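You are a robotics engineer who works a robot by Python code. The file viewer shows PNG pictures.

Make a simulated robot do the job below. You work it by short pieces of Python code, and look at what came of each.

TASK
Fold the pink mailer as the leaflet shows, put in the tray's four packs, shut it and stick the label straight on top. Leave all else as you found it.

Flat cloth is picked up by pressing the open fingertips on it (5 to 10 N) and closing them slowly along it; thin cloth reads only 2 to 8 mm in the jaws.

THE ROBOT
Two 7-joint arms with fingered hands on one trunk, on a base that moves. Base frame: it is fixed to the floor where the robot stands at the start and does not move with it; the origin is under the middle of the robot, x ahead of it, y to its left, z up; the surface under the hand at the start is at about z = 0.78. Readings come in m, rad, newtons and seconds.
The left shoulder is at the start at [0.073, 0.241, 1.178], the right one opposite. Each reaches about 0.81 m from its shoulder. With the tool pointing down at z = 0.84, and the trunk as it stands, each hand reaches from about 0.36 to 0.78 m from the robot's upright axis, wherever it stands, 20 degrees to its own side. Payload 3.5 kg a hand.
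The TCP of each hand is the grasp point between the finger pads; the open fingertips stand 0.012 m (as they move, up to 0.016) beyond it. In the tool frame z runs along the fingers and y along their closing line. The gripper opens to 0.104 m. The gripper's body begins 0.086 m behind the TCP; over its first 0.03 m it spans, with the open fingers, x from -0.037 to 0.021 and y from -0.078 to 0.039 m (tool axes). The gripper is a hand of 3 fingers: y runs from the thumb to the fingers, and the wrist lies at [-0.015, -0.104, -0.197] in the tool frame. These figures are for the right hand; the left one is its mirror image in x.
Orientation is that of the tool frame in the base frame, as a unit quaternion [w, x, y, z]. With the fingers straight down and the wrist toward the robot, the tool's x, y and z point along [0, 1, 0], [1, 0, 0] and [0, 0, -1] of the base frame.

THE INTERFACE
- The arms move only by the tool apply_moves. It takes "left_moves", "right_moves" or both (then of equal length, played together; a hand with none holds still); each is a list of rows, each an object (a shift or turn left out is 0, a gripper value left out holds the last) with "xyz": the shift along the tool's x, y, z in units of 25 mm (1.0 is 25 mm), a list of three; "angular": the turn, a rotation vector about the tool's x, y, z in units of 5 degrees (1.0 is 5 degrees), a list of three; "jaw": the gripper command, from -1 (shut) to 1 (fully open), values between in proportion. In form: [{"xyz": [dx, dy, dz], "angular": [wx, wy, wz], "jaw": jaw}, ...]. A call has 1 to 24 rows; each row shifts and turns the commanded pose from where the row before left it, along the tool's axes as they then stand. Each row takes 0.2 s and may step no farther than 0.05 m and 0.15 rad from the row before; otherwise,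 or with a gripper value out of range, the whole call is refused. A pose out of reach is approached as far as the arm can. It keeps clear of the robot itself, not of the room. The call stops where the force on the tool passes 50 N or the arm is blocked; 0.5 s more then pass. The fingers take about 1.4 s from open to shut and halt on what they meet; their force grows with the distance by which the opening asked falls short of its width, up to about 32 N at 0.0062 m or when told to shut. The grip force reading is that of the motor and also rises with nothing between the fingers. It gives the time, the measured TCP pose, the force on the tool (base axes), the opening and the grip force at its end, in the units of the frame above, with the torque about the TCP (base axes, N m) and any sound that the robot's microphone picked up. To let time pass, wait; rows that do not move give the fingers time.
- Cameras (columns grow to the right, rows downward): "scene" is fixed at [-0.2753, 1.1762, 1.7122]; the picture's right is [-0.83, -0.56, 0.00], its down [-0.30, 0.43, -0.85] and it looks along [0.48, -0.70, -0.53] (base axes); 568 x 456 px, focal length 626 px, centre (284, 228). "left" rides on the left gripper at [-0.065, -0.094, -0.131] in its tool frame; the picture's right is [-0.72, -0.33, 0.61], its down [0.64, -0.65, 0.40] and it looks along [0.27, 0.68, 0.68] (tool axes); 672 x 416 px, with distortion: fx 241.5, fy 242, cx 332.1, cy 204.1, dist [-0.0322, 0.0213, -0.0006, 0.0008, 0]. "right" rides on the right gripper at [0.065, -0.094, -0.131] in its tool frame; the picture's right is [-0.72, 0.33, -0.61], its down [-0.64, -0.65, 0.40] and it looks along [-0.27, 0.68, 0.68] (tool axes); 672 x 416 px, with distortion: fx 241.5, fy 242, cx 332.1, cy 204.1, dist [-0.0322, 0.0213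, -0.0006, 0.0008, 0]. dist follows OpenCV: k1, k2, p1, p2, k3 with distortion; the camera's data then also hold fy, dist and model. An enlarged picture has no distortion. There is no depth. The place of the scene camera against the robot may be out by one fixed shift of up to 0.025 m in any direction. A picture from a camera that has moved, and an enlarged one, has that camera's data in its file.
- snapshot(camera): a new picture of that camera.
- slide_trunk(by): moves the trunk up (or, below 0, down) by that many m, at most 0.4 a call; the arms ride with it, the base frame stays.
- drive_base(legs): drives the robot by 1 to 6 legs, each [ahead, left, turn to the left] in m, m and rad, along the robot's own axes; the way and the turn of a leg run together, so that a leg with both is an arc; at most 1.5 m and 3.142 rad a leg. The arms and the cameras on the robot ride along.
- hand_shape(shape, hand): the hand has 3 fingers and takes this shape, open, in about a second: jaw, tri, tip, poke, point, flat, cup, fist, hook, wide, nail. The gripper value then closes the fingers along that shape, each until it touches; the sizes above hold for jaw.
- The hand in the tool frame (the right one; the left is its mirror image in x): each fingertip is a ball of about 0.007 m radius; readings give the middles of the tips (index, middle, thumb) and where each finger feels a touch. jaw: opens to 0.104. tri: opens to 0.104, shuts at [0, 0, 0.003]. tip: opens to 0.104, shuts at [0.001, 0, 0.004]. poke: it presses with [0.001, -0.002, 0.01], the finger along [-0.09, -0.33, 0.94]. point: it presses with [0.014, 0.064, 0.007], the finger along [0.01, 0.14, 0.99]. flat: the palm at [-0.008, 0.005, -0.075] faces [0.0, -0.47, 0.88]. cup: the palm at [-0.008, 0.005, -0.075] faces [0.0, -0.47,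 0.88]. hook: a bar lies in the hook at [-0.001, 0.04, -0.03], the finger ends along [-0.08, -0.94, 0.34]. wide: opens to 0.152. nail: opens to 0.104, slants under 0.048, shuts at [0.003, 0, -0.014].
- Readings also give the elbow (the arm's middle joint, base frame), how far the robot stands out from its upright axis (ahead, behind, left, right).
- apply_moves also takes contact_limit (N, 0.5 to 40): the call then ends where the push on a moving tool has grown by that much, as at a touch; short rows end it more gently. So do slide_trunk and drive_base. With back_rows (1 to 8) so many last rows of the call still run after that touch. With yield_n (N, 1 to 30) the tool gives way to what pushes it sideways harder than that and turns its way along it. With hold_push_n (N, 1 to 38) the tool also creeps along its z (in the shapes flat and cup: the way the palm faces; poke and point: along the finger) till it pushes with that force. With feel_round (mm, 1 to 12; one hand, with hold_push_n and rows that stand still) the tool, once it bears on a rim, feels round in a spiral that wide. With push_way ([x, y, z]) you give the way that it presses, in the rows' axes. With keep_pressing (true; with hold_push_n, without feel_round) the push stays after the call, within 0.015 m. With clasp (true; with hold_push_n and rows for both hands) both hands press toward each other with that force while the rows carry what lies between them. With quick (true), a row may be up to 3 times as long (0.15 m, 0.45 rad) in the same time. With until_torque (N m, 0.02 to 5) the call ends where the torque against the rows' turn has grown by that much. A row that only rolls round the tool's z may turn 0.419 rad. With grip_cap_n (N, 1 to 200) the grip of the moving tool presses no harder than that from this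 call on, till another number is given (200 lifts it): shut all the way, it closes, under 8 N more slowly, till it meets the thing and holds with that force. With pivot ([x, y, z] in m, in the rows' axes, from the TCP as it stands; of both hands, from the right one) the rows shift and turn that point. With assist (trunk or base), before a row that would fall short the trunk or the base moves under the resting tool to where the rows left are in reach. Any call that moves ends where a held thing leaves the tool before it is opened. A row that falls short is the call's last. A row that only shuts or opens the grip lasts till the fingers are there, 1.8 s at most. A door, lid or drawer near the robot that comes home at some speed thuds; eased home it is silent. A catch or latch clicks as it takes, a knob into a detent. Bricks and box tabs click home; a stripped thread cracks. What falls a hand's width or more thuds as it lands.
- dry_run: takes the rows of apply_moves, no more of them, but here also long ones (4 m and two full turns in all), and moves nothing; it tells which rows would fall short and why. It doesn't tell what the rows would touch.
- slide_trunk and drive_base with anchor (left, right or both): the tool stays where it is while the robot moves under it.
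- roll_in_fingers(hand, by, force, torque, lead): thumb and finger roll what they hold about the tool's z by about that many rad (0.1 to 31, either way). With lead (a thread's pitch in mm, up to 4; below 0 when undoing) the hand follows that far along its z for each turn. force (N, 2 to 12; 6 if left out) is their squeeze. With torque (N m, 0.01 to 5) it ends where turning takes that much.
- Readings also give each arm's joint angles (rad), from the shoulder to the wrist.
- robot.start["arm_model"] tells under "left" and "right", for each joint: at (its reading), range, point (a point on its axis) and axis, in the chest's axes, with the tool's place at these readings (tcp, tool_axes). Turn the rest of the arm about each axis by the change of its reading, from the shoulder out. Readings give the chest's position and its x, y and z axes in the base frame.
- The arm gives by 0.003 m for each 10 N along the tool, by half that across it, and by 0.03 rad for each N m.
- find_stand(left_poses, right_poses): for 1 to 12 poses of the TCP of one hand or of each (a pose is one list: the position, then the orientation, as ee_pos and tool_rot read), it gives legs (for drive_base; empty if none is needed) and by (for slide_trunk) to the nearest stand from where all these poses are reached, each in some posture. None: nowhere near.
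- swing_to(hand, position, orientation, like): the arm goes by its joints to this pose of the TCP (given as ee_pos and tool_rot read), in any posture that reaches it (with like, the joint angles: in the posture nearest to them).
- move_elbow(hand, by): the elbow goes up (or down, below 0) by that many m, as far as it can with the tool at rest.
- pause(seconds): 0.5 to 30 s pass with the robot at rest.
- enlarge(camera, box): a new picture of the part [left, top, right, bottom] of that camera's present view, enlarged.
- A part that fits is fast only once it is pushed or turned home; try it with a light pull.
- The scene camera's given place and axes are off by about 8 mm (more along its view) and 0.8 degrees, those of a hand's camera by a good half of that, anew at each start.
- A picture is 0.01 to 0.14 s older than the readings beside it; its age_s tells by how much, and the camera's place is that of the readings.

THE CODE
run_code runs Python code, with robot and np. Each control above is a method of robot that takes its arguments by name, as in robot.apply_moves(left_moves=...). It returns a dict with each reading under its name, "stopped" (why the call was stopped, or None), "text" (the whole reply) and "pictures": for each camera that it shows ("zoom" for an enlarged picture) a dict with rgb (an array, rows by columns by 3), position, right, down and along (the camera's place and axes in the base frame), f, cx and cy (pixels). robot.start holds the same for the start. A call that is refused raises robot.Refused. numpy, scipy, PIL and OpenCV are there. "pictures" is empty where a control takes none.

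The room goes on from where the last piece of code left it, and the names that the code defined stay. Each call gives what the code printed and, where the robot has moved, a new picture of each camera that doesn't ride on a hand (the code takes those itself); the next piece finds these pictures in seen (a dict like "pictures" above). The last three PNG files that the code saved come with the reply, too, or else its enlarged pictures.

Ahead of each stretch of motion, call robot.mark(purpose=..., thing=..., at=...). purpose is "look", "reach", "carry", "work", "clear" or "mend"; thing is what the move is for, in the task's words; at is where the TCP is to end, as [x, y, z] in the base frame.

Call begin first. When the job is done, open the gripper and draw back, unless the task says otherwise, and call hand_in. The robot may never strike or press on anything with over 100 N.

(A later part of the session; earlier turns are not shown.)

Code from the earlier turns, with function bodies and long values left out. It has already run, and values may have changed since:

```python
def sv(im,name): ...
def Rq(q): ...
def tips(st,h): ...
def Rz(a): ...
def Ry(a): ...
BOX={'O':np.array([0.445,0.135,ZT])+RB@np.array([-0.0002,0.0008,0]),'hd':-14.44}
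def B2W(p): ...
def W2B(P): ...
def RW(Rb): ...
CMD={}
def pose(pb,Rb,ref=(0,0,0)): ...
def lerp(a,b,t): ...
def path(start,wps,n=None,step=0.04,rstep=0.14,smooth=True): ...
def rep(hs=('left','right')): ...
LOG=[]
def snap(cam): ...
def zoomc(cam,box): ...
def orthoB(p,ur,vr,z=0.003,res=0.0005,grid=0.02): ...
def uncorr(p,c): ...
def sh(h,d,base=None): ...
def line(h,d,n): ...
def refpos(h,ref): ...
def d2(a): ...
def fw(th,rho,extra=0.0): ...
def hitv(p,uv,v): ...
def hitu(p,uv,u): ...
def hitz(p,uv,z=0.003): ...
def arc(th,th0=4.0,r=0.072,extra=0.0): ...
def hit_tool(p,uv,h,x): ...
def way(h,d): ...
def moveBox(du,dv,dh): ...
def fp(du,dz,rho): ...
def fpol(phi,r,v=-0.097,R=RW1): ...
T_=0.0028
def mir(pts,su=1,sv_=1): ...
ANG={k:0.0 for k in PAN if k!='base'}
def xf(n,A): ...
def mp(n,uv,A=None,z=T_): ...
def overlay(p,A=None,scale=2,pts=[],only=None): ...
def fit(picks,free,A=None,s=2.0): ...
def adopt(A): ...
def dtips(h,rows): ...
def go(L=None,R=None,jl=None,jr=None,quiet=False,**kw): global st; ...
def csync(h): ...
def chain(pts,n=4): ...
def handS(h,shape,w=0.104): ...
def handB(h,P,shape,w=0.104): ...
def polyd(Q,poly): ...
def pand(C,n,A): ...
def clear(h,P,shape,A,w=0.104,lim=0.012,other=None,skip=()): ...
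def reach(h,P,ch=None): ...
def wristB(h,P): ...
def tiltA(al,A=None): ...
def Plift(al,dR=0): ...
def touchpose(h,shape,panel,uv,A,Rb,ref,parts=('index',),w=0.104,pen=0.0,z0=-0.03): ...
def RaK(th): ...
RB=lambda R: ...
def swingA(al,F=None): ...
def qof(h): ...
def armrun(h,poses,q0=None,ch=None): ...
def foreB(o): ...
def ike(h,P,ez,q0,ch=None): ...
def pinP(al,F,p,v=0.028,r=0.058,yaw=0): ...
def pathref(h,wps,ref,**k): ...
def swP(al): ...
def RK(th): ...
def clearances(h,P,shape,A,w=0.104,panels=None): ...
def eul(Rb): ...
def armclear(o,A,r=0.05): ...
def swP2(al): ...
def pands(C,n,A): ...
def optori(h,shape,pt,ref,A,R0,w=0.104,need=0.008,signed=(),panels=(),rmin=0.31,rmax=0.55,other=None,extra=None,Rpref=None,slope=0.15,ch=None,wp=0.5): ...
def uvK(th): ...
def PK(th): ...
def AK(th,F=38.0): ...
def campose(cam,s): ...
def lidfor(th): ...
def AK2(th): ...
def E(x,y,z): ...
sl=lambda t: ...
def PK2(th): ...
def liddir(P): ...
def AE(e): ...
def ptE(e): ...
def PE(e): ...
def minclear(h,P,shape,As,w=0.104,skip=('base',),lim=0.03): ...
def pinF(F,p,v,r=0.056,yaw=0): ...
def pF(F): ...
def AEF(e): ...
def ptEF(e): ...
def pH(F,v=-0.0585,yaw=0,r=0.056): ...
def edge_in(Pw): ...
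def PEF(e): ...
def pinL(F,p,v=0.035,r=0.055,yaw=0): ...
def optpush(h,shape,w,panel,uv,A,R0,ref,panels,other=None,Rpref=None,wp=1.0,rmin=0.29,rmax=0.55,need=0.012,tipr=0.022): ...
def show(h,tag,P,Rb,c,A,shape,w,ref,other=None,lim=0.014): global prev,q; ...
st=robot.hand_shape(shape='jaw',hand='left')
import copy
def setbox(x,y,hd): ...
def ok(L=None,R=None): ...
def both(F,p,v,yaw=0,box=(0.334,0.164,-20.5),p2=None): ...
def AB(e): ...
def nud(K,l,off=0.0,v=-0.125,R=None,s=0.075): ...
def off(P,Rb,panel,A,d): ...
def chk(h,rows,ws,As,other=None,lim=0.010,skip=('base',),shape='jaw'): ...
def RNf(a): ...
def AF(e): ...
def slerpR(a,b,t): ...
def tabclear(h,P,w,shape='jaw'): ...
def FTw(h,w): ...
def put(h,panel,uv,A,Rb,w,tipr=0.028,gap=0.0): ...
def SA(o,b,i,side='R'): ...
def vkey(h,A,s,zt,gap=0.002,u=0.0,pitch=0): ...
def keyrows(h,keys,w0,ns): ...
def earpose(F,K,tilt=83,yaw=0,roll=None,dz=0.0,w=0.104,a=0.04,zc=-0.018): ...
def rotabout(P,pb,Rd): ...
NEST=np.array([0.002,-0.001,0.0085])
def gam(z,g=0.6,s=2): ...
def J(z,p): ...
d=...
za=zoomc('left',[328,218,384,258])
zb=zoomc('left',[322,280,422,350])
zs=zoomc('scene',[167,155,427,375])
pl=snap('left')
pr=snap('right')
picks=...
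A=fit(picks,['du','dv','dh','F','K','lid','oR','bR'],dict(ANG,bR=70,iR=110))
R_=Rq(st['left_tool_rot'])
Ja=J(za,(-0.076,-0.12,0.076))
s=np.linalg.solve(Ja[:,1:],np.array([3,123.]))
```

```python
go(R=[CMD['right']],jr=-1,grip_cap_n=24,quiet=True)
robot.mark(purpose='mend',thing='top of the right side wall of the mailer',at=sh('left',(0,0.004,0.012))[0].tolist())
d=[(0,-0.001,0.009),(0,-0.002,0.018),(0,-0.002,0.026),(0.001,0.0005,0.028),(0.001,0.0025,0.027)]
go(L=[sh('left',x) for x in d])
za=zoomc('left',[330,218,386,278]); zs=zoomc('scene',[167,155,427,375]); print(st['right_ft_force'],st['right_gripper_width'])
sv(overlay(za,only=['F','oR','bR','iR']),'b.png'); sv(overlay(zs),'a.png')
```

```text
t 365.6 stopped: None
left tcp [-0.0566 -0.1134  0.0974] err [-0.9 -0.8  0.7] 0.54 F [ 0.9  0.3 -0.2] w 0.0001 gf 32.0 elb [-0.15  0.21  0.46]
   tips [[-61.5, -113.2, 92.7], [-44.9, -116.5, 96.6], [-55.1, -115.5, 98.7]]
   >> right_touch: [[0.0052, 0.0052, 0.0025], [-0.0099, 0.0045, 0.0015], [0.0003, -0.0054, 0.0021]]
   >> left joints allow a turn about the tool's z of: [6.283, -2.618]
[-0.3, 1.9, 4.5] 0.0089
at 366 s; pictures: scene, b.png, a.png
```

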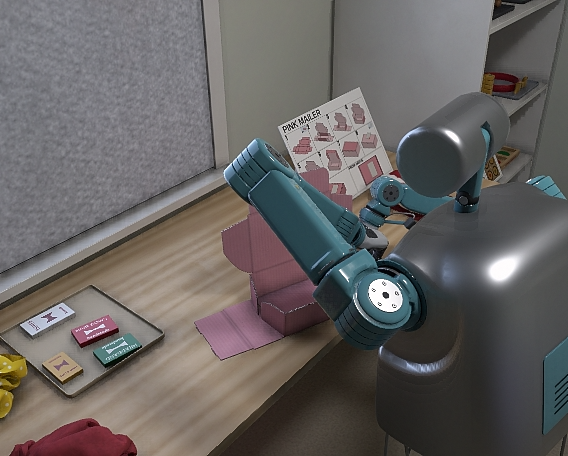

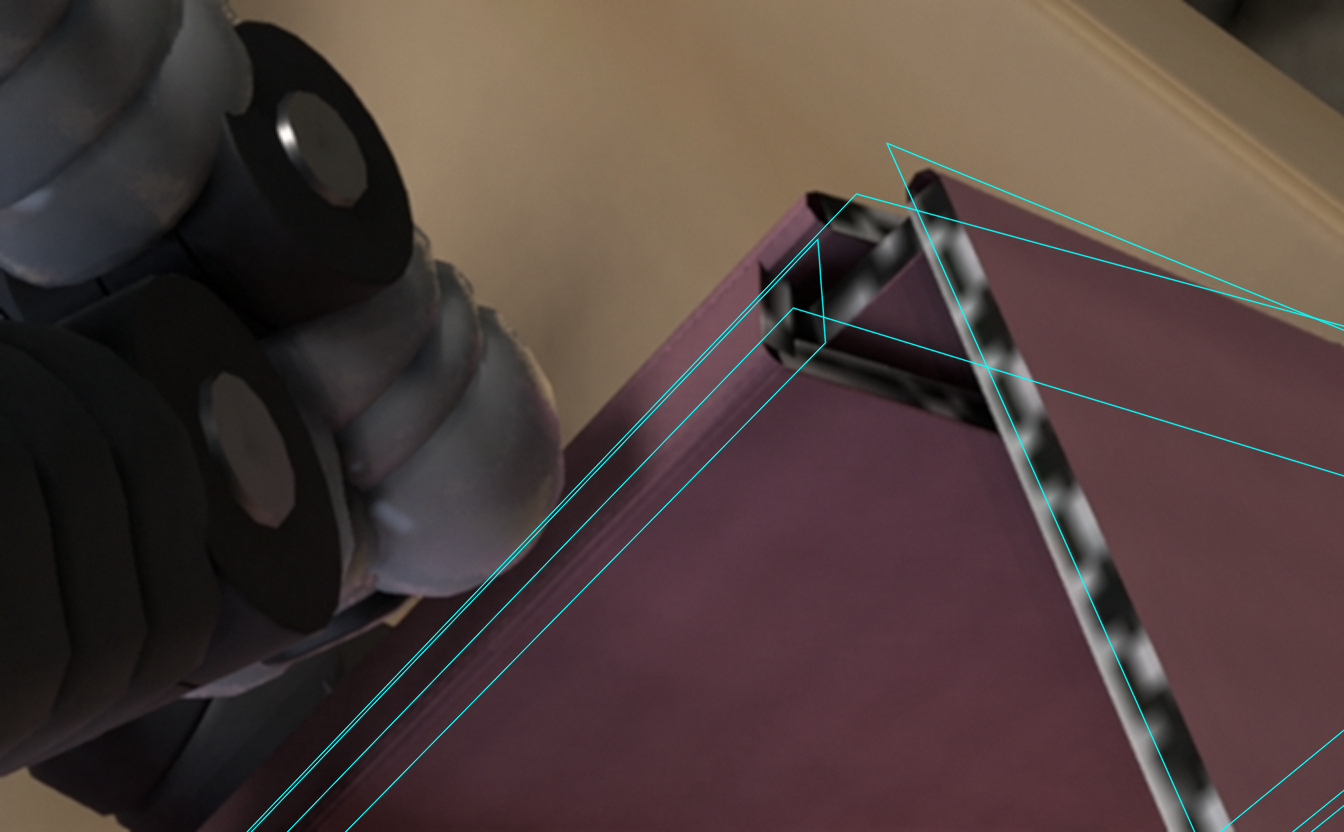

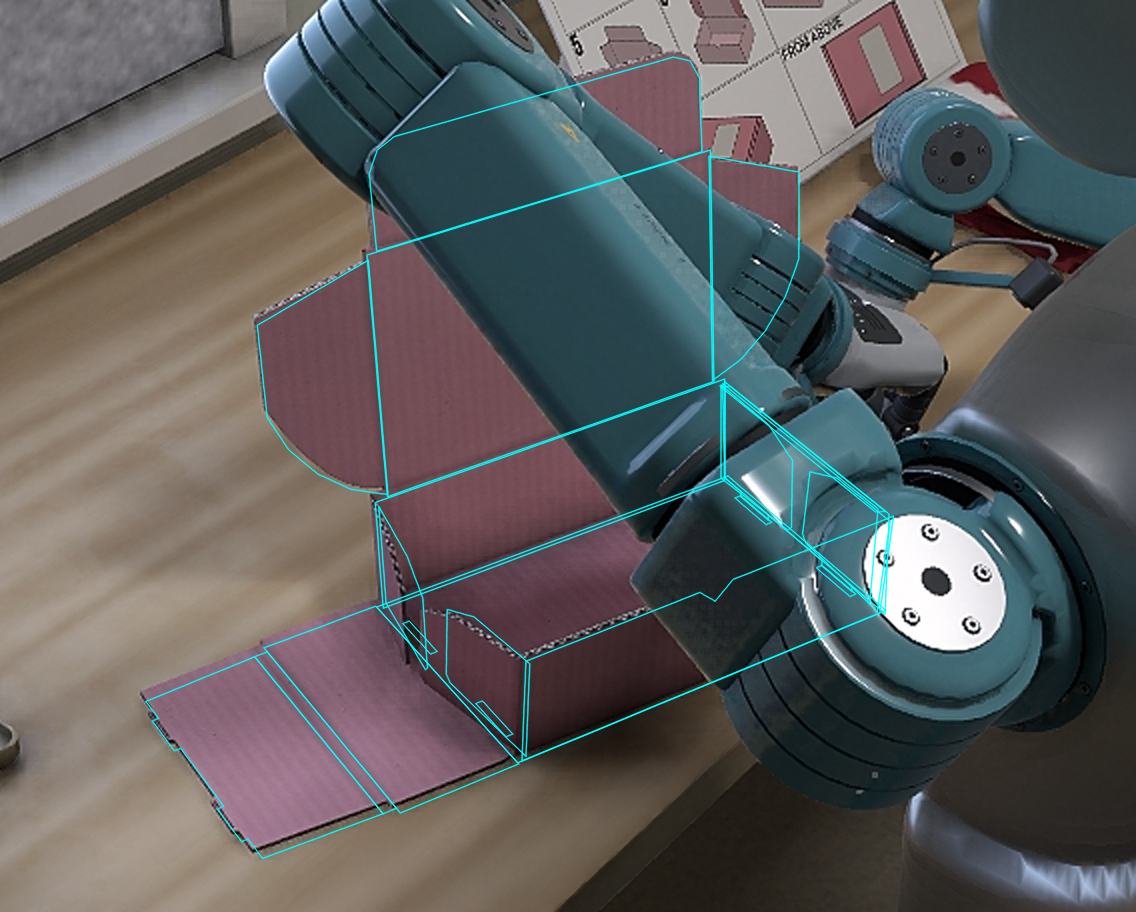

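```python
picks=[(zs,'iL',(0.073,0.2737),(141,696)),(zs,'iL',(-0.073,0.2737),(254,850)),(zs,'F',(-0.1522,0.121),(523,655)),(zs,'K',(0.153,0.121),(374,496)),(zs,'dL',(0.277,0.176),(255,318)),
 (za,'F',(-0.1522,-0.120,0),(940,176)),(za,'oR',(-0.0805,-0.197,T_/2),(820,207)),(za,'iR',(-0.0762,-0.205,T_/2),(779,348))]
A=fit(picks,['du','dv','dh','F','K','bR']); A['iR']=271.5-A['oR']-A['bR']; adopt(A)
print([np.round(hitu(za,np.array(p)/2,-0.0762),4) for p in[(760,263),(763,343),(780,362)]],'apex',mp('iR',(0,-0.205),z=T_/2))
print(np.round(W2B(tips(st,'left'))*1000,1))
```

```text
{'du': np.float64(3.5), 'dv': np.float64(-0.4), 'dh': np.float64(-0.9), 'F': np.float64(85.2), 'K': np.float64(86.9), 'bR': np.float64(63.5)} res mm [ 1.  -1.7  0.5  0.1 -1.7  1.  -0.6  0.4 -0.2  0.3 -0.8 -1.2  0.6 -0.  -0.3  0.5]
[array([-0.0762, -0.121 ,  0.0755]), array([-0.0762, -0.1152,  0.0775]), array([-0.0762, -0.1142,  0.0768])] apex [ 0.     -0.1144  0.0771]
[[ -63.4 -113.8   92.7]
 [ -46.7 -116.8   96.6]
 [ -56.9 -115.9   98.7]]
at 366 s; pictures: none, as the robot has not moved
```

```python
robot.mark(purpose='work',thing='top of the right side wall of the mailer',at=sh('left',(0,0,-0.016))[0].tolist())
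go(R=[CMD['right']],jr=-1,grip_cap_n=11,quiet=True)
d=[0.006,0.010,0.013,0.016,0.019,0.0215,0.024,0.026]
go(L=[sh('left',(0,0.00005*x*1000,-x)) for x in d])
za=zoomc('left',[328,218,384,278]); zb=zoomc('left',[322,280,422,350]); print(st['right_ft_force'],st['right_gripper_width'])
sv(gam(za),'a.png'); sv(gam(zb,0.45),'b.png')
```

```text
t 369.3 stopped: None
left tcp [-0.058  -0.1123  0.0811] err [-0.4 -0.6 10.4] 1.2 F [-2.3  3.2 25.5] w 0.0001 gf 18.9 elb [-0.15  0.22  0.45]
   tips [[-64.4, -110.3, 76.8], [-45.4, -112.7, 81.3], [-55.4, -114.1, 82.3]]
   >> left_touch: [-, [0.0094, 0.0025, 0.0057], -]
   >> right_touch: [[0.0062, 0.0047, 0.003], [-0.0114, 0.0027, 0.0017], [-0.0009, -0.0051, 0.0019]]
   >> left joints allow a turn about the tool's z of: [5.411, -2.618]
   >> heard: click, click
[0.9, -1.7, 3.2] 0.0078
at 369 s; pictures: scene, a.png, b.png
```

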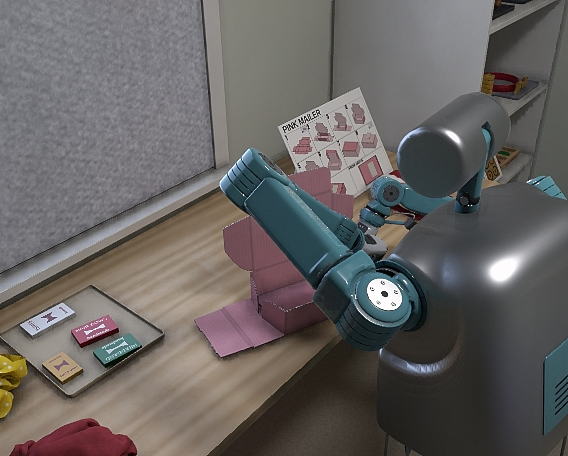

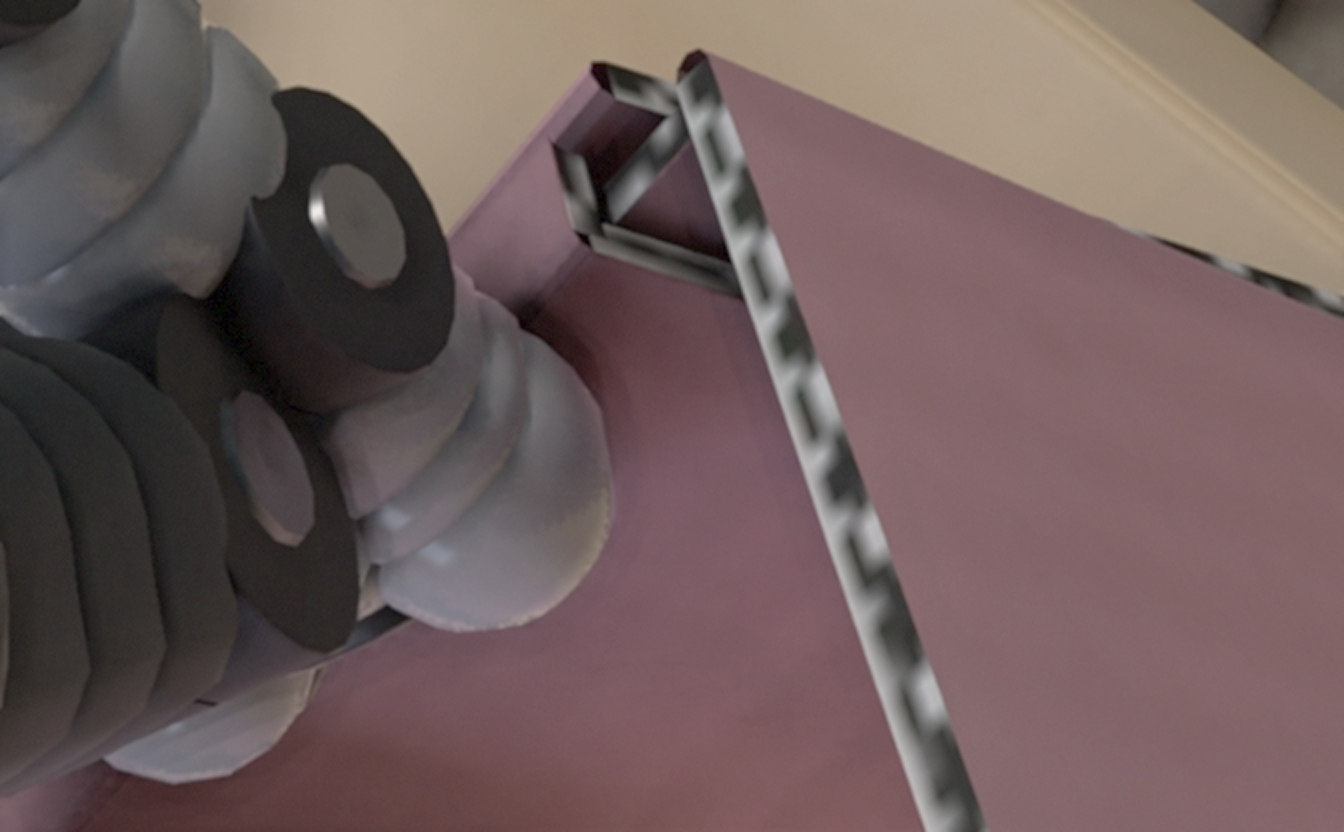

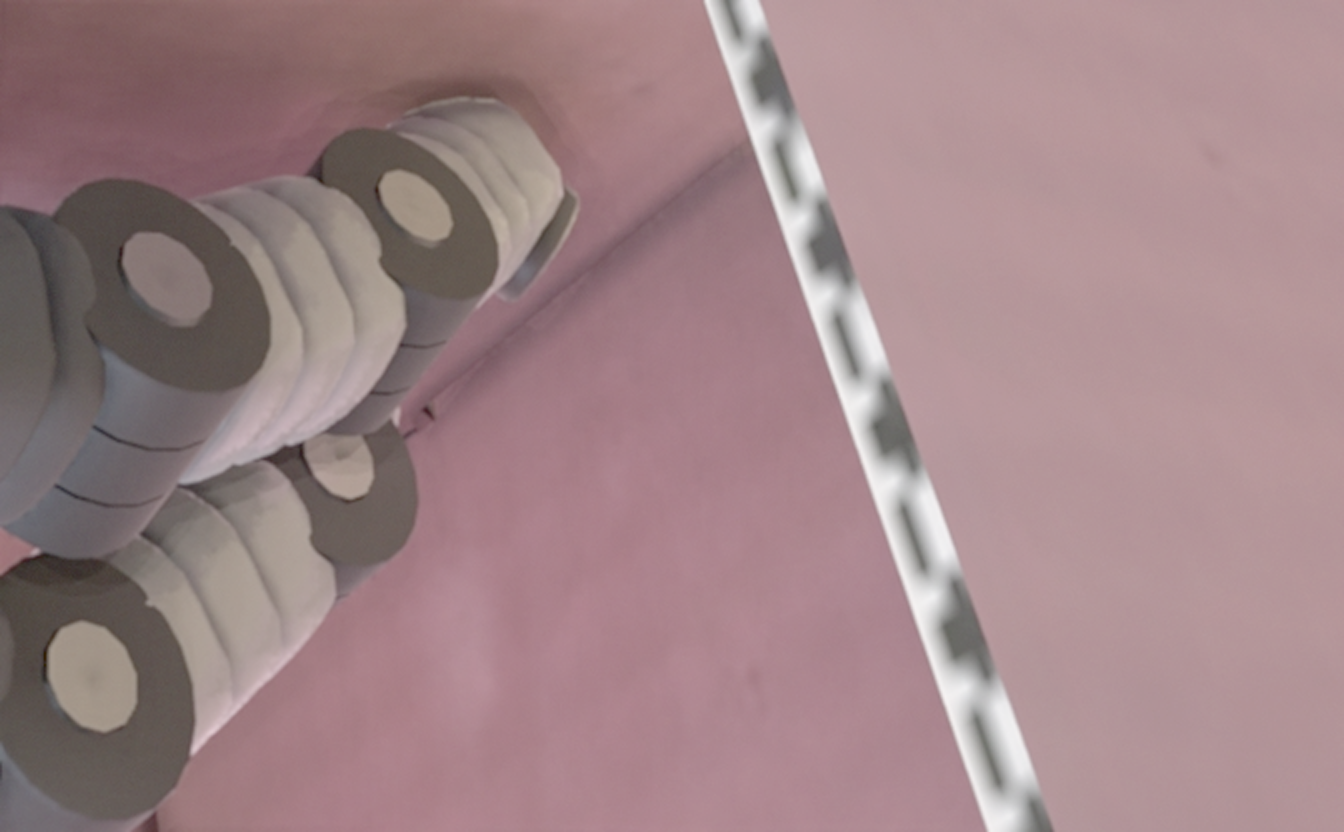

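```python
zs=zoomc('scene',[167,155,427,375]); ANG.update(oR=91.5,bR=86,iR=94,eFR=89,eKR=89,eFL=76,eKL=74)
sv(overlay(zs),'a.png')
BOX1=copy.deepcopy(BOX)
def lkeys():
    K=[]
    K.append((pose((-0.061,0.300,-0.019),E(-62,-15,-55),FTw('left',0.104)),0.104,SA(0,0,0,'L')))
    for a,u,v,Rb in[((0,0,0),-0.062,0.260,E(-62,-15,-55)),((8,4,3),-0.062,0.258,E(-62,-14,-57)),((25,8,7),-0.054,0.256,E(-60,-12,-62)),((48,9,8),-0.046,0.256,E(-57,-8,-70)),((70,9,8),-0.038,0.256,E(-53,-4,-78)),((90,13,12),-0.030,0.256,E(-48,0,-85))]:
        A=SA(*a,'L'); K.append((put('left','iL',(u,v),A,Rb,0.104),0.104,A))
    A=SA(91,33,22,'L'); K.append((put('left','iL',(-0.022,0.256),A,E(-40,0,-90),0.095),0.095,A))
    for a,s,zt,gap,u in[((91,58,31),0.051,0.038,0.006,-0.014),((91,72,47),0.050,0.034,0.001,-0.008),((91,75,74),0.049,0.031,0.0,-0.003),((91,78,88),0.047,0.030,0.0,0),((91,82,97),0.044,0.031,0.0,0)]:
        A=SA(*a,'L'); P,w,al=vkey('left',A,s,zt,gap,u); K.append((P,w,A))
    return K
def place_left(y,hd,inside=0.0):
    setbox(0.34,y,hd); e=edge_in(B2W((-0.0795,0.1245,0))); setbox(0.34-(e-inside)/0.9963,y,hd)
for y,hd in[(0.33,10),(0.36,10),(0.30,10),(0.33,7)]:
    place_left(y,hd,0.002); K=lkeys()
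    os_=armrun('left',[P for P,w,A in K],armrun('left',path(CMD['left'],[sh('left',(0,0.1,0.12),K[0][0]),K[0][0]],n=10))[-1]['q'])
    PR=pose((-0.006,-0.118,0.034),E(0,0,93)); PR2=pose((-0.057,0.117,0.08),Ry(-16)@E(7,0,90),NEST*[-1,1,1])
    o2=armrun('right',path(CMD['right'],[PR],n=4)+path(PR,[sh('right',(0,0,0.1),PR),PR2],n=8))
    print(BOX,'overhang',round(edge_in(B2W((-0.073,0.2737,0))),3)); print('  L',[(reach('left',P),round(float(o['m']),2),o['j']) for (P,w,A),o in zip(K,os_)][::2]); print('  R',reach('right',PR),reach('right',PR2),[(round(float(o['m']),2),o['j']) for o in o2][3::2])
BOX.update(copy.deepcopy(BOX1))
```

```text
{'O': array([0.3461, 0.33  , 0.78  ]), 'hd': 10} overhang -0.03
  L [(0.505, 0.0, 1), (0.468, 0.0, 1), (0.388, 0.04, 2), (0.349, 0.0, 2), (0.333, 0.01, 2), (0.314, 0.0, 2), (0.312, 0.0, 2)]
  R 0.513 0.447 [(0.45, 1), (0.36, 5), (0.39, 1), (0.3, 1), (0.17, 1)]
{'O': array([0.3487, 0.36  , 0.78  ]), 'hd': 10} overhang -0.03
  L [(0.524, 0.0, 1), (0.487, 0.0, 1), (0.409, 0.08, 2), (0.368, 0.0, 2), (0.347, 0.0, 2), (0.324, 0.11, 2), (0.32, 0.11, 2)]
  R 0.521 0.468 [(0.37, 1), (0.37, 1), (0.31, 1), (0.21, 1), (0.08, 1)]
{'O': array([0.3435, 0.3   , 0.78  ]), 'hd': 10} overhang -0.03
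  L [(0.487, 0.05, 5), (0.45, 0.07, 2), (0.367, 0.41, 2), (0.332, 0.38, 3), (0.321, 0.34, 3), (0.307, 0.28, 3), (0.307, 0.15, 6)]
  R 0.506 0.427 [(0.45, 5), (0.34, 5), (0.45, 5), (0.38, 1), (0.26, 1)]
{'O': array([0.3407, 0.33  , 0.78  ]), 'hd': 7} overhang -0.023
  L [(0.515, 0.0, 1), (0.478, 0.0, 1), (0.4, 0.05, 2), (0.36, 0.0, 2), (0.342, 0.01, 2), (0.32, 0.0, 2), (0.317, 0.0, 2)]
  R 0.496 0.445 [(0.5, 1), (0.38, 5), (0.41, 1), (0.3, 1), (0.16, 1)]
at 369 s; pictures: a.png
```

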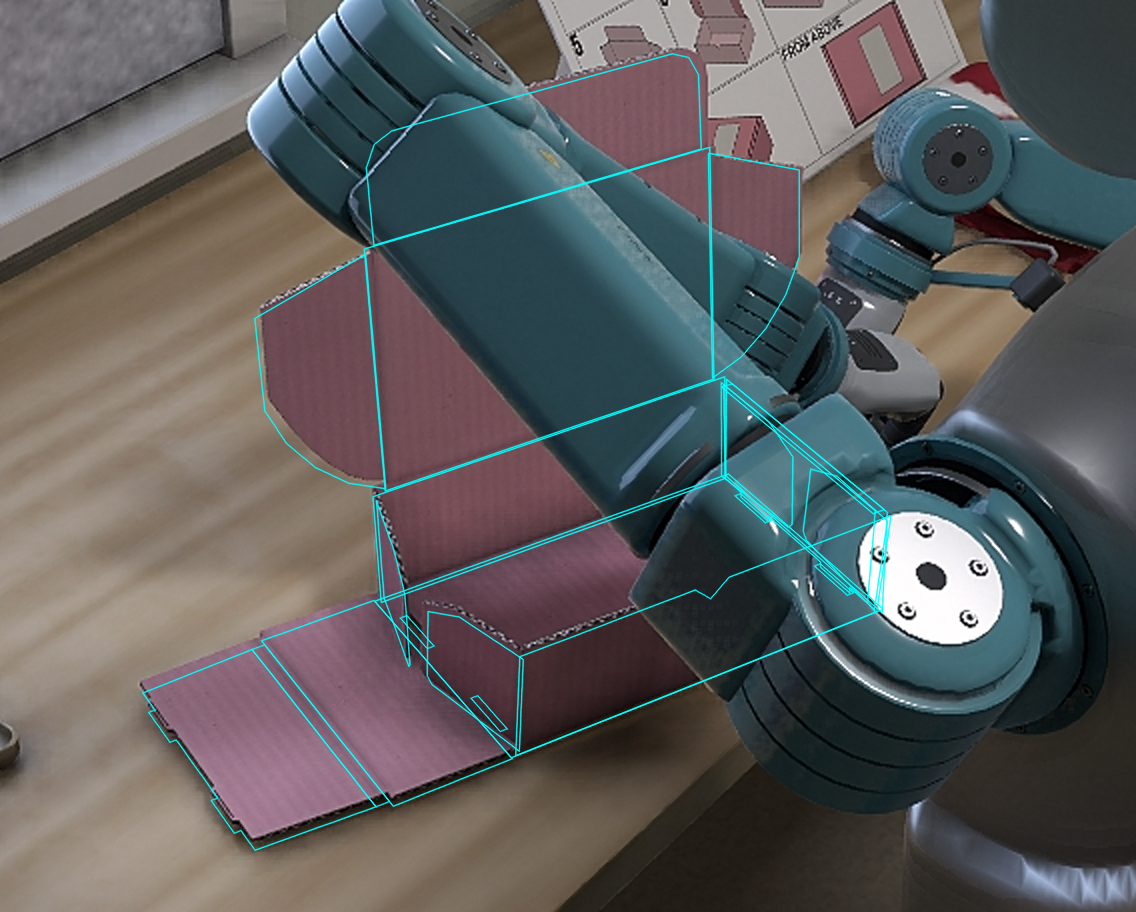

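```python
for y,hd in[(0.33,10),(0.30,10)]:
    place_left(y,hd,0.002); K=lkeys()
    R0=RB(CMD['left'][1]); R1=RB(K[0][0][1])
    L=[sh('left',(0,0,0.05)),pose((-0.13,0.05,0.14),slerpR(R0,R1,0.4)),pose((-0.11,0.3,0.06),slerpR(R0,R1,0.85))]+[P for P,w,A in K]
    PR=pose((-0.006,-0.118,0.034),E(0,0,93)); PR2=pose((-0.057,0.117,0.08),Ry(-16)@E(7,0,90),NEST*[-1,1,1])
    print(y,hd,ok(L=L,R=[CMD['right'],lerp(CMD['right'],PR,0.5),PR]))
BOX.update(copy.deepcopy(BOX1))
```

```text
0.33 10 left hand would fall short: row 2, 3, 4, 5, 6, 7, 8, 9 (row 2: joint 4 at its end (1 is at the shoulder); short by 0.149 m and 0.349 rad; another posture of the arm reaches the last pose; with assist the robot looks for a place from which the rows are in reach
0.3 10 left hand would fall short: row 2, 3, 4, 5, 6, 7, 8, 9 (row 2: joint 4 at its end (1 is at the shoulder); short by 0.126 m and 0.314 rad; another posture of the arm reaches the last pose; with assist the robot looks for a place from which the rows are in reach
at 369 s; pictures: scene
```

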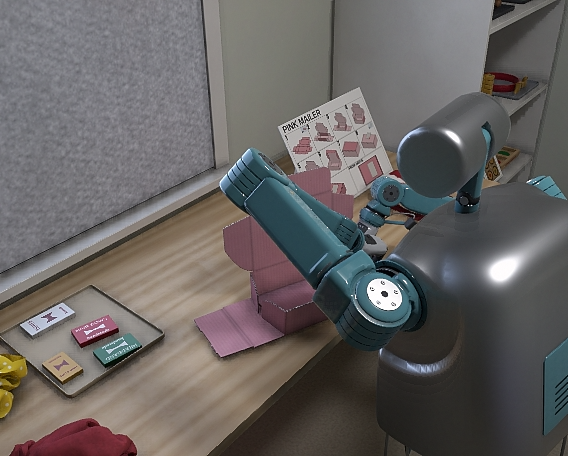

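```python
def rel(P): return (W2B(P[0]),RB(P[1]))
def absP(r): return (B2W(r[0]),RW(r[1]))
moveBox(0.001,-0.0005,-0.3); BOX1=copy.deepcopy(BOX)
gR=rel((np.array(st['right_ee_pos'])+np.array([0,0,-0.0005]),CMD['right'][1])); print(gR[0],eul(gR[1]))
place_left(0.33,10.5,0.002); BOXL=copy.deepcopy(BOX); ax=np.array(st['robot x, y, heading']); TURN=20.0
Opre=np.r_[ax[:2],0]+Rz(-TURN)@(BOXL['O']-np.r_[ax[:2],0]); hpre=BOXL['hd']-TURN; print(Opre,hpre)
n=12; rowsR=[]; boxes=[]
for i in range(1,n+1):
    t=np.clip((i-2)/(n-3),0,1); t=t*t*(3-2*t); setbox(*(BOX1['O']+(Opre-BOX1['O'])*t)[:2],BOX1['hd']+(hpre-BOX1['hd'])*t); rowsR.append(absP(gR)); boxes.append(copy.deepcopy(BOX))
R0=RB(CMD['left'][1]); Rh=E(-54,-15,-67)
Pend=pose((-0.052,0.245,0.075),Rh); Pm=pose((-0.05,0.09,0.125),slerpR(R0,Rh,0.55))
BOX.update(copy.deepcopy(BOX1))
up=[sh('left',(0,0.001,0.016)),sh('left',(0,0.012,0.042))]
rowsL=up+path(up[-1],[Pm,Pend],n=n-2)
for PL_,PR_,bx in zip(rowsL,rowsR,boxes):
    BOX.update(copy.deepcopy(bx)); print(np.round(W2B(PL_[0]),3),reach('left',PL_),clear('left',PL_,'jaw',ANG,w=0,lim=0.02,other=handB('right',PR_,'jaw',0.01))[:3])
BOX.update(copy.deepcopy(BOX1))
print(ok(L=rowsL,R=rowsR))
```

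```text
[-0.007  -0.1184  0.0337] [-0.  0. 96.]
[0.3329 0.1662 0.78  ] -9.5
[-0.058 -0.11   0.087] 0.362 [(0, 'index', 'bR'), (1, 'index', 'iR'), (2, 'index', 'oR')]
[-0.058 -0.099  0.113] 0.354 [(6, 'middle', 'other palm')]
[-0.063 -0.065  0.115] 0.328 [(14, 'middle', 'other palm')]
[-0.068 -0.03   0.117] 0.309 []
[-0.07   0.006  0.12 ] 0.296 []
[-0.069  0.042  0.122] 0.289 []
[-0.064  0.078  0.125] 0.29 []
[-0.061  0.113  0.117] 0.296 []
[-0.057  0.147  0.106] 0.309 []
[-0.053  0.18   0.096] 0.326 []
[-0.052  0.213  0.085] 0.348 []
[-0.052  0.245  0.075] 0.371 []
every row is in reach
at 369 s; pictures: scene
```

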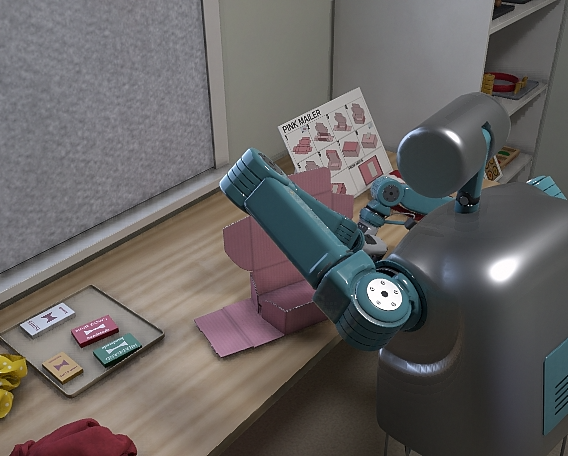

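```python
up=[sh('left',(-0.002,0.001,0.017)),sh('left',(-0.013,0.008,0.04))]
rowsL=up+path(up[-1],[Pm,Pend],n=n-2)
robot.mark(purpose='carry',thing='mailer',at=rowsR[-1][0].tolist())
go(L=rowsL,R=rowsR,jr=-1,grip_cap_n=25)
BOX.update(copy.deepcopy(boxes[-1]))
zs=zoomc('scene',[167,155,427,375]); pl=snap('left'); pr=snap('right')
sv(overlay(zs),'a.png'); sv(overlay(pl),'b.png'); sv(overlay(pr),'c.png')
```

```text
t 372.3 stopped: None
left tcp [-0.1281  0.2233  0.0766] err [1.  0.  1.6] 0.59 F [ 0.8 -0.1 -0.4] w 0.0001 gf 23.8 elb [-0.46  0.46  0.3 ]
   tips [[-132.7, 218.8, 74.4], [-116.0, 227.2, 76.1], [-125.7, 225.0, 78.1]]
right tcp [ 0.0157 -0.1125  0.0368] err [-2.3 -0.4  3.1] 0.52 F [ 0.1 -0.   0.4] w 0.0054 gf 24.8 elb [-0.1  -0.41  0.16]
   tips [[10.6, -106.1, 34.3], [22.7, -101.1, 35.0], [20.5, -121.3, 34.1]]
   >> right_touch: [[0.002, 0.0036, 0.0033], [-0.0105, 0.0033, 0.002], [-0.0003, -0.0059, 0.0025]]
   >> left joints allow a turn about the tool's z of: [3.665, -1.396]
   >> right joints allow a turn about the tool's z of: [2.094, -2.443]
at 372 s; pictures: scene, a.png, b.png, c.png
```

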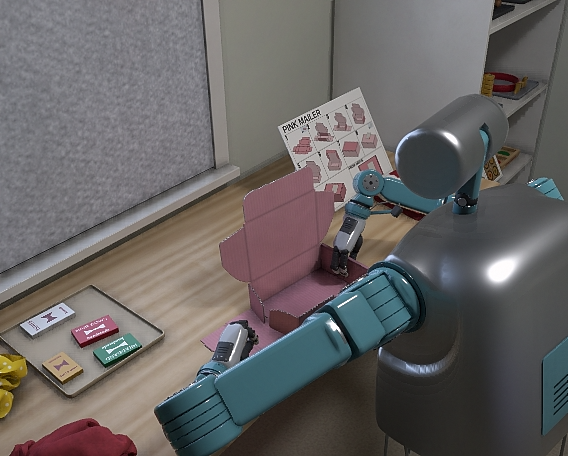

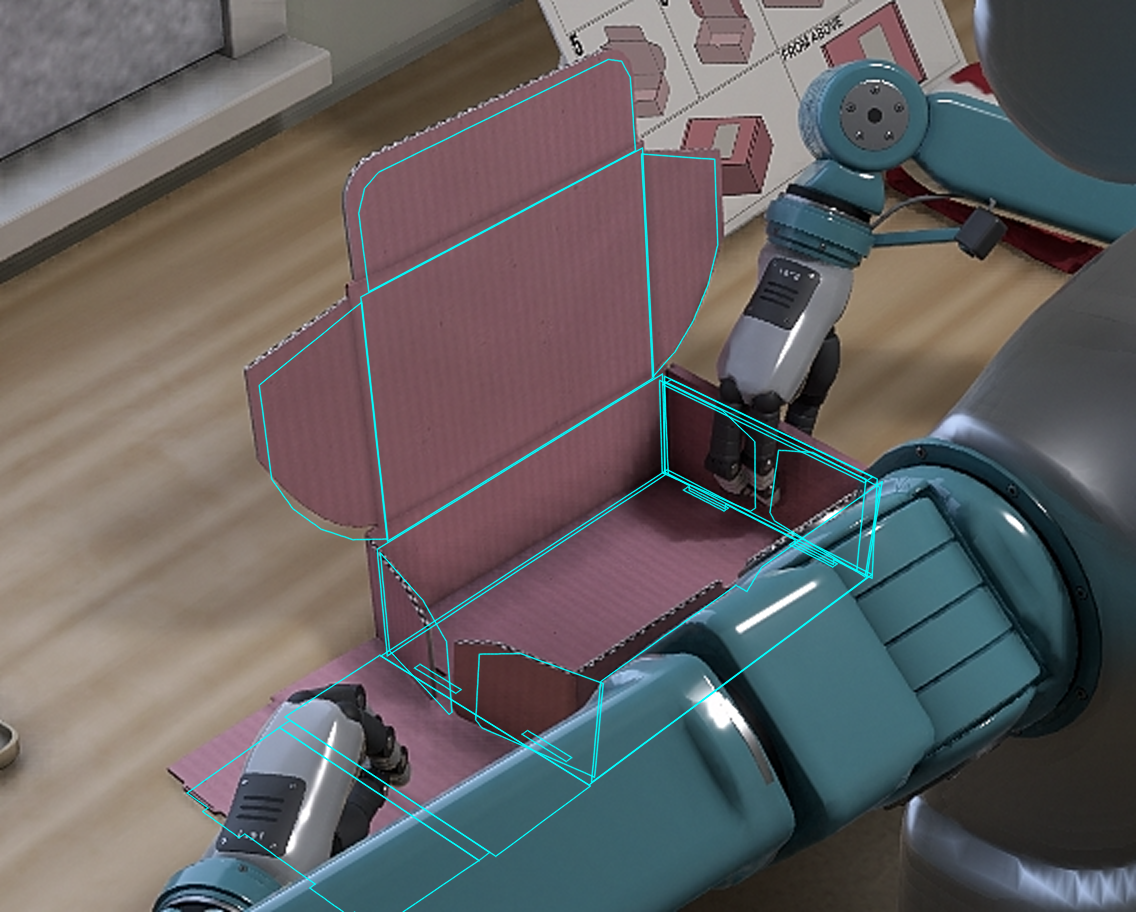

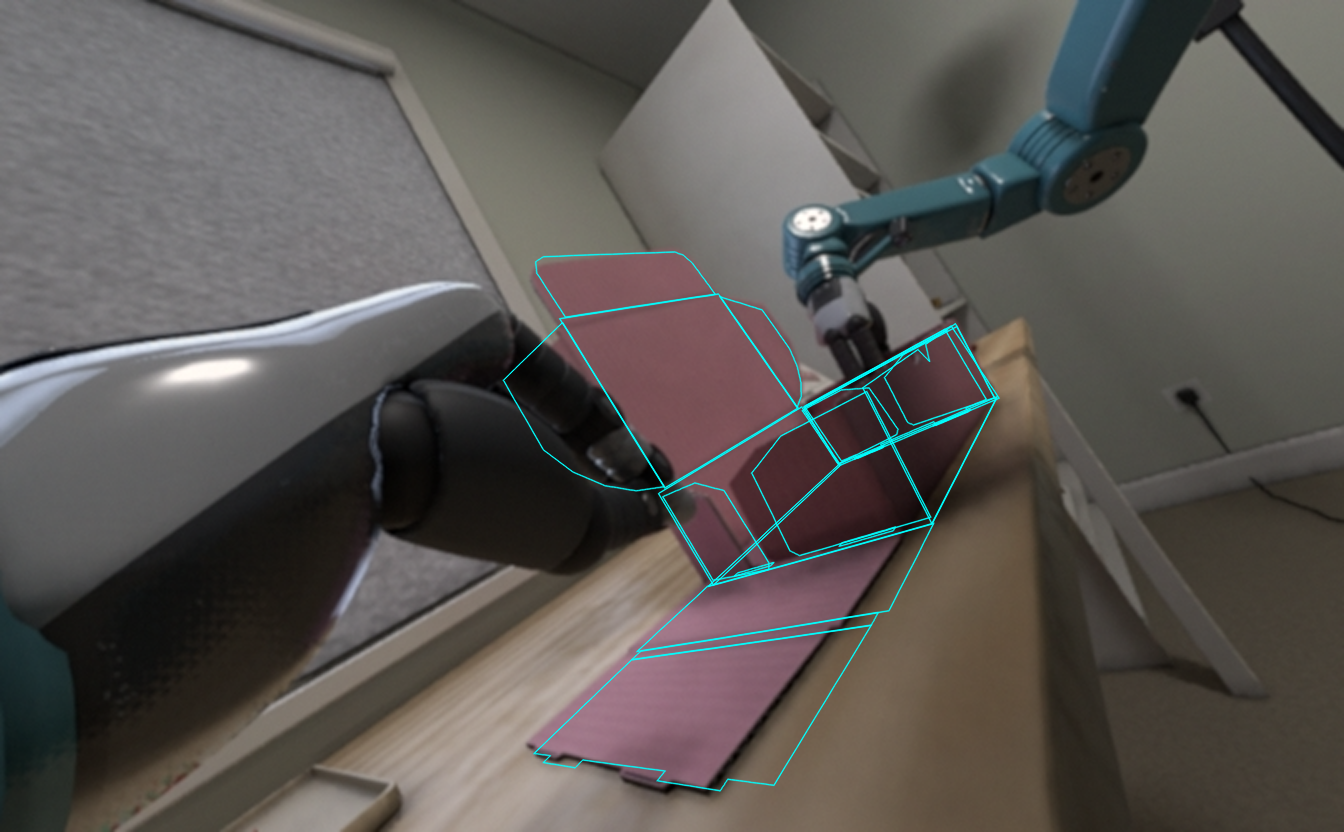

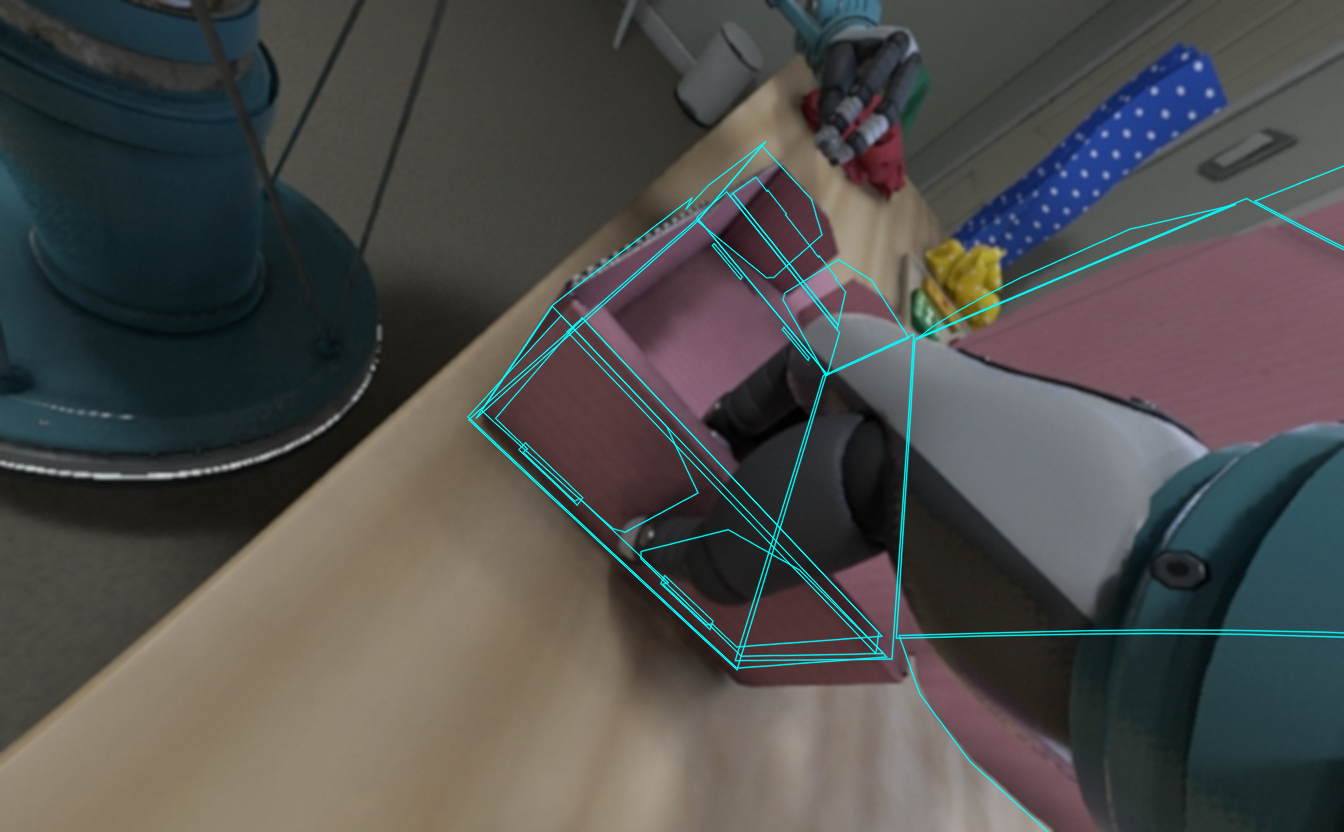

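```python
A=fit([(zs,'iL',(0.073,0.2737),(167,770)),(zs,'F',(-0.1522,0.121),(577,669)),(zs,'K',(0.153,0.121),(369,537)),(zs,'dL',(0.277,0.176),(246,367)),(zs,'dR',(0.277,-0.176),(722,151)),(pl,'iL',(0.073,0.2737),(529,744)),(pl,'iL',(-0.073,0.2737),(710,783)),(pr,'oR',(0.0805,-0.1245,0),(742,683))],['du','dv','dh','F','K','lid']); adopt(A)
def drive(legs,carry=False,**kw):
    global st
    a0=np.array(st['robot x, y, heading']); st=robot.drive_base(legs=legs,**kw); LOG.append(st); a1=np.array(st['robot x, y, heading'])
    if carry:
        dh=np.degrees(a1[2]-a0[2]); BOX['O']=np.r_[a1[:2],0]+Rz(dh)@(BOX['O']-np.r_[a0[:2],0]); BOX['hd']+=dh
    csync('left'); csync('right'); print(a1); rep()
robot.mark(purpose='carry',thing='mailer',at=(np.r_[ax[:2],0]+Rz(TURN)@(CMD['right'][0]-np.r_[ax[:2],0])).tolist())
drive([[0,0,float(np.radians(TURN))]],carry=True); print(BOX)
zs=zoomc('scene',[130,165,390,385]); pl=snap('left'); pr=snap('right')
sv(overlay(zs),'a.png'); sv(overlay(pl),'b.png'); sv(overlay(pr),'c.png')
```

```text
{'du': np.float64(8.5), 'dv': np.float64(-1.2), 'dh': np.float64(-2.8), 'F': np.float64(85.4), 'K': np.float64(88.7), 'lid': np.float64(-4.5)} res mm [ 0.4 -0.3 -0.7  1.3 -0.  -0.4  0.4  0.9 -1.2  3.1 -2.9 -0.6  0.5  0.2 -3.5  2.5]
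[-0.1225  0.288   0.086 ]
t 374.1 stopped: None
left tcp [-0.0743  0.2423  0.0756] err [ 0.2  0.6 -0.7] 0.09 F [0.4 0.1 0.4] w 0.0001 gf 24.6 elb [-0.33  0.56  0.3 ]
   tips [[-79.4, 239.0, 73.1], [-63.6, 238.1, 76.3], [-71.4, 241.3, 77.6]]
right tcp [-0.0114 -0.1203  0.0365] err [ 3.2  0.6 -0.9] 0.12 F [-0.2 -0.6  0.5] w 0.0059 gf 25.0 elb [-0.2  -0.38  0.16]
   tips [[-20.3, -113.7, 33.3], [-1.8, -111.0, 34.7], [-10.2, -130.7, 33.3]]
   >> right_touch: [[0.0094, 0.0041, 0.0028], [-0.0108, 0.0038, 0.002], [0.0002, -0.0066, 0.0035]]
{'O': array([0.3576, 0.3306, 0.78  ]), 'hd': np.float64(7.680479531970665)}
at 374 s; pictures: scene, a.png, b.png, c.png
```

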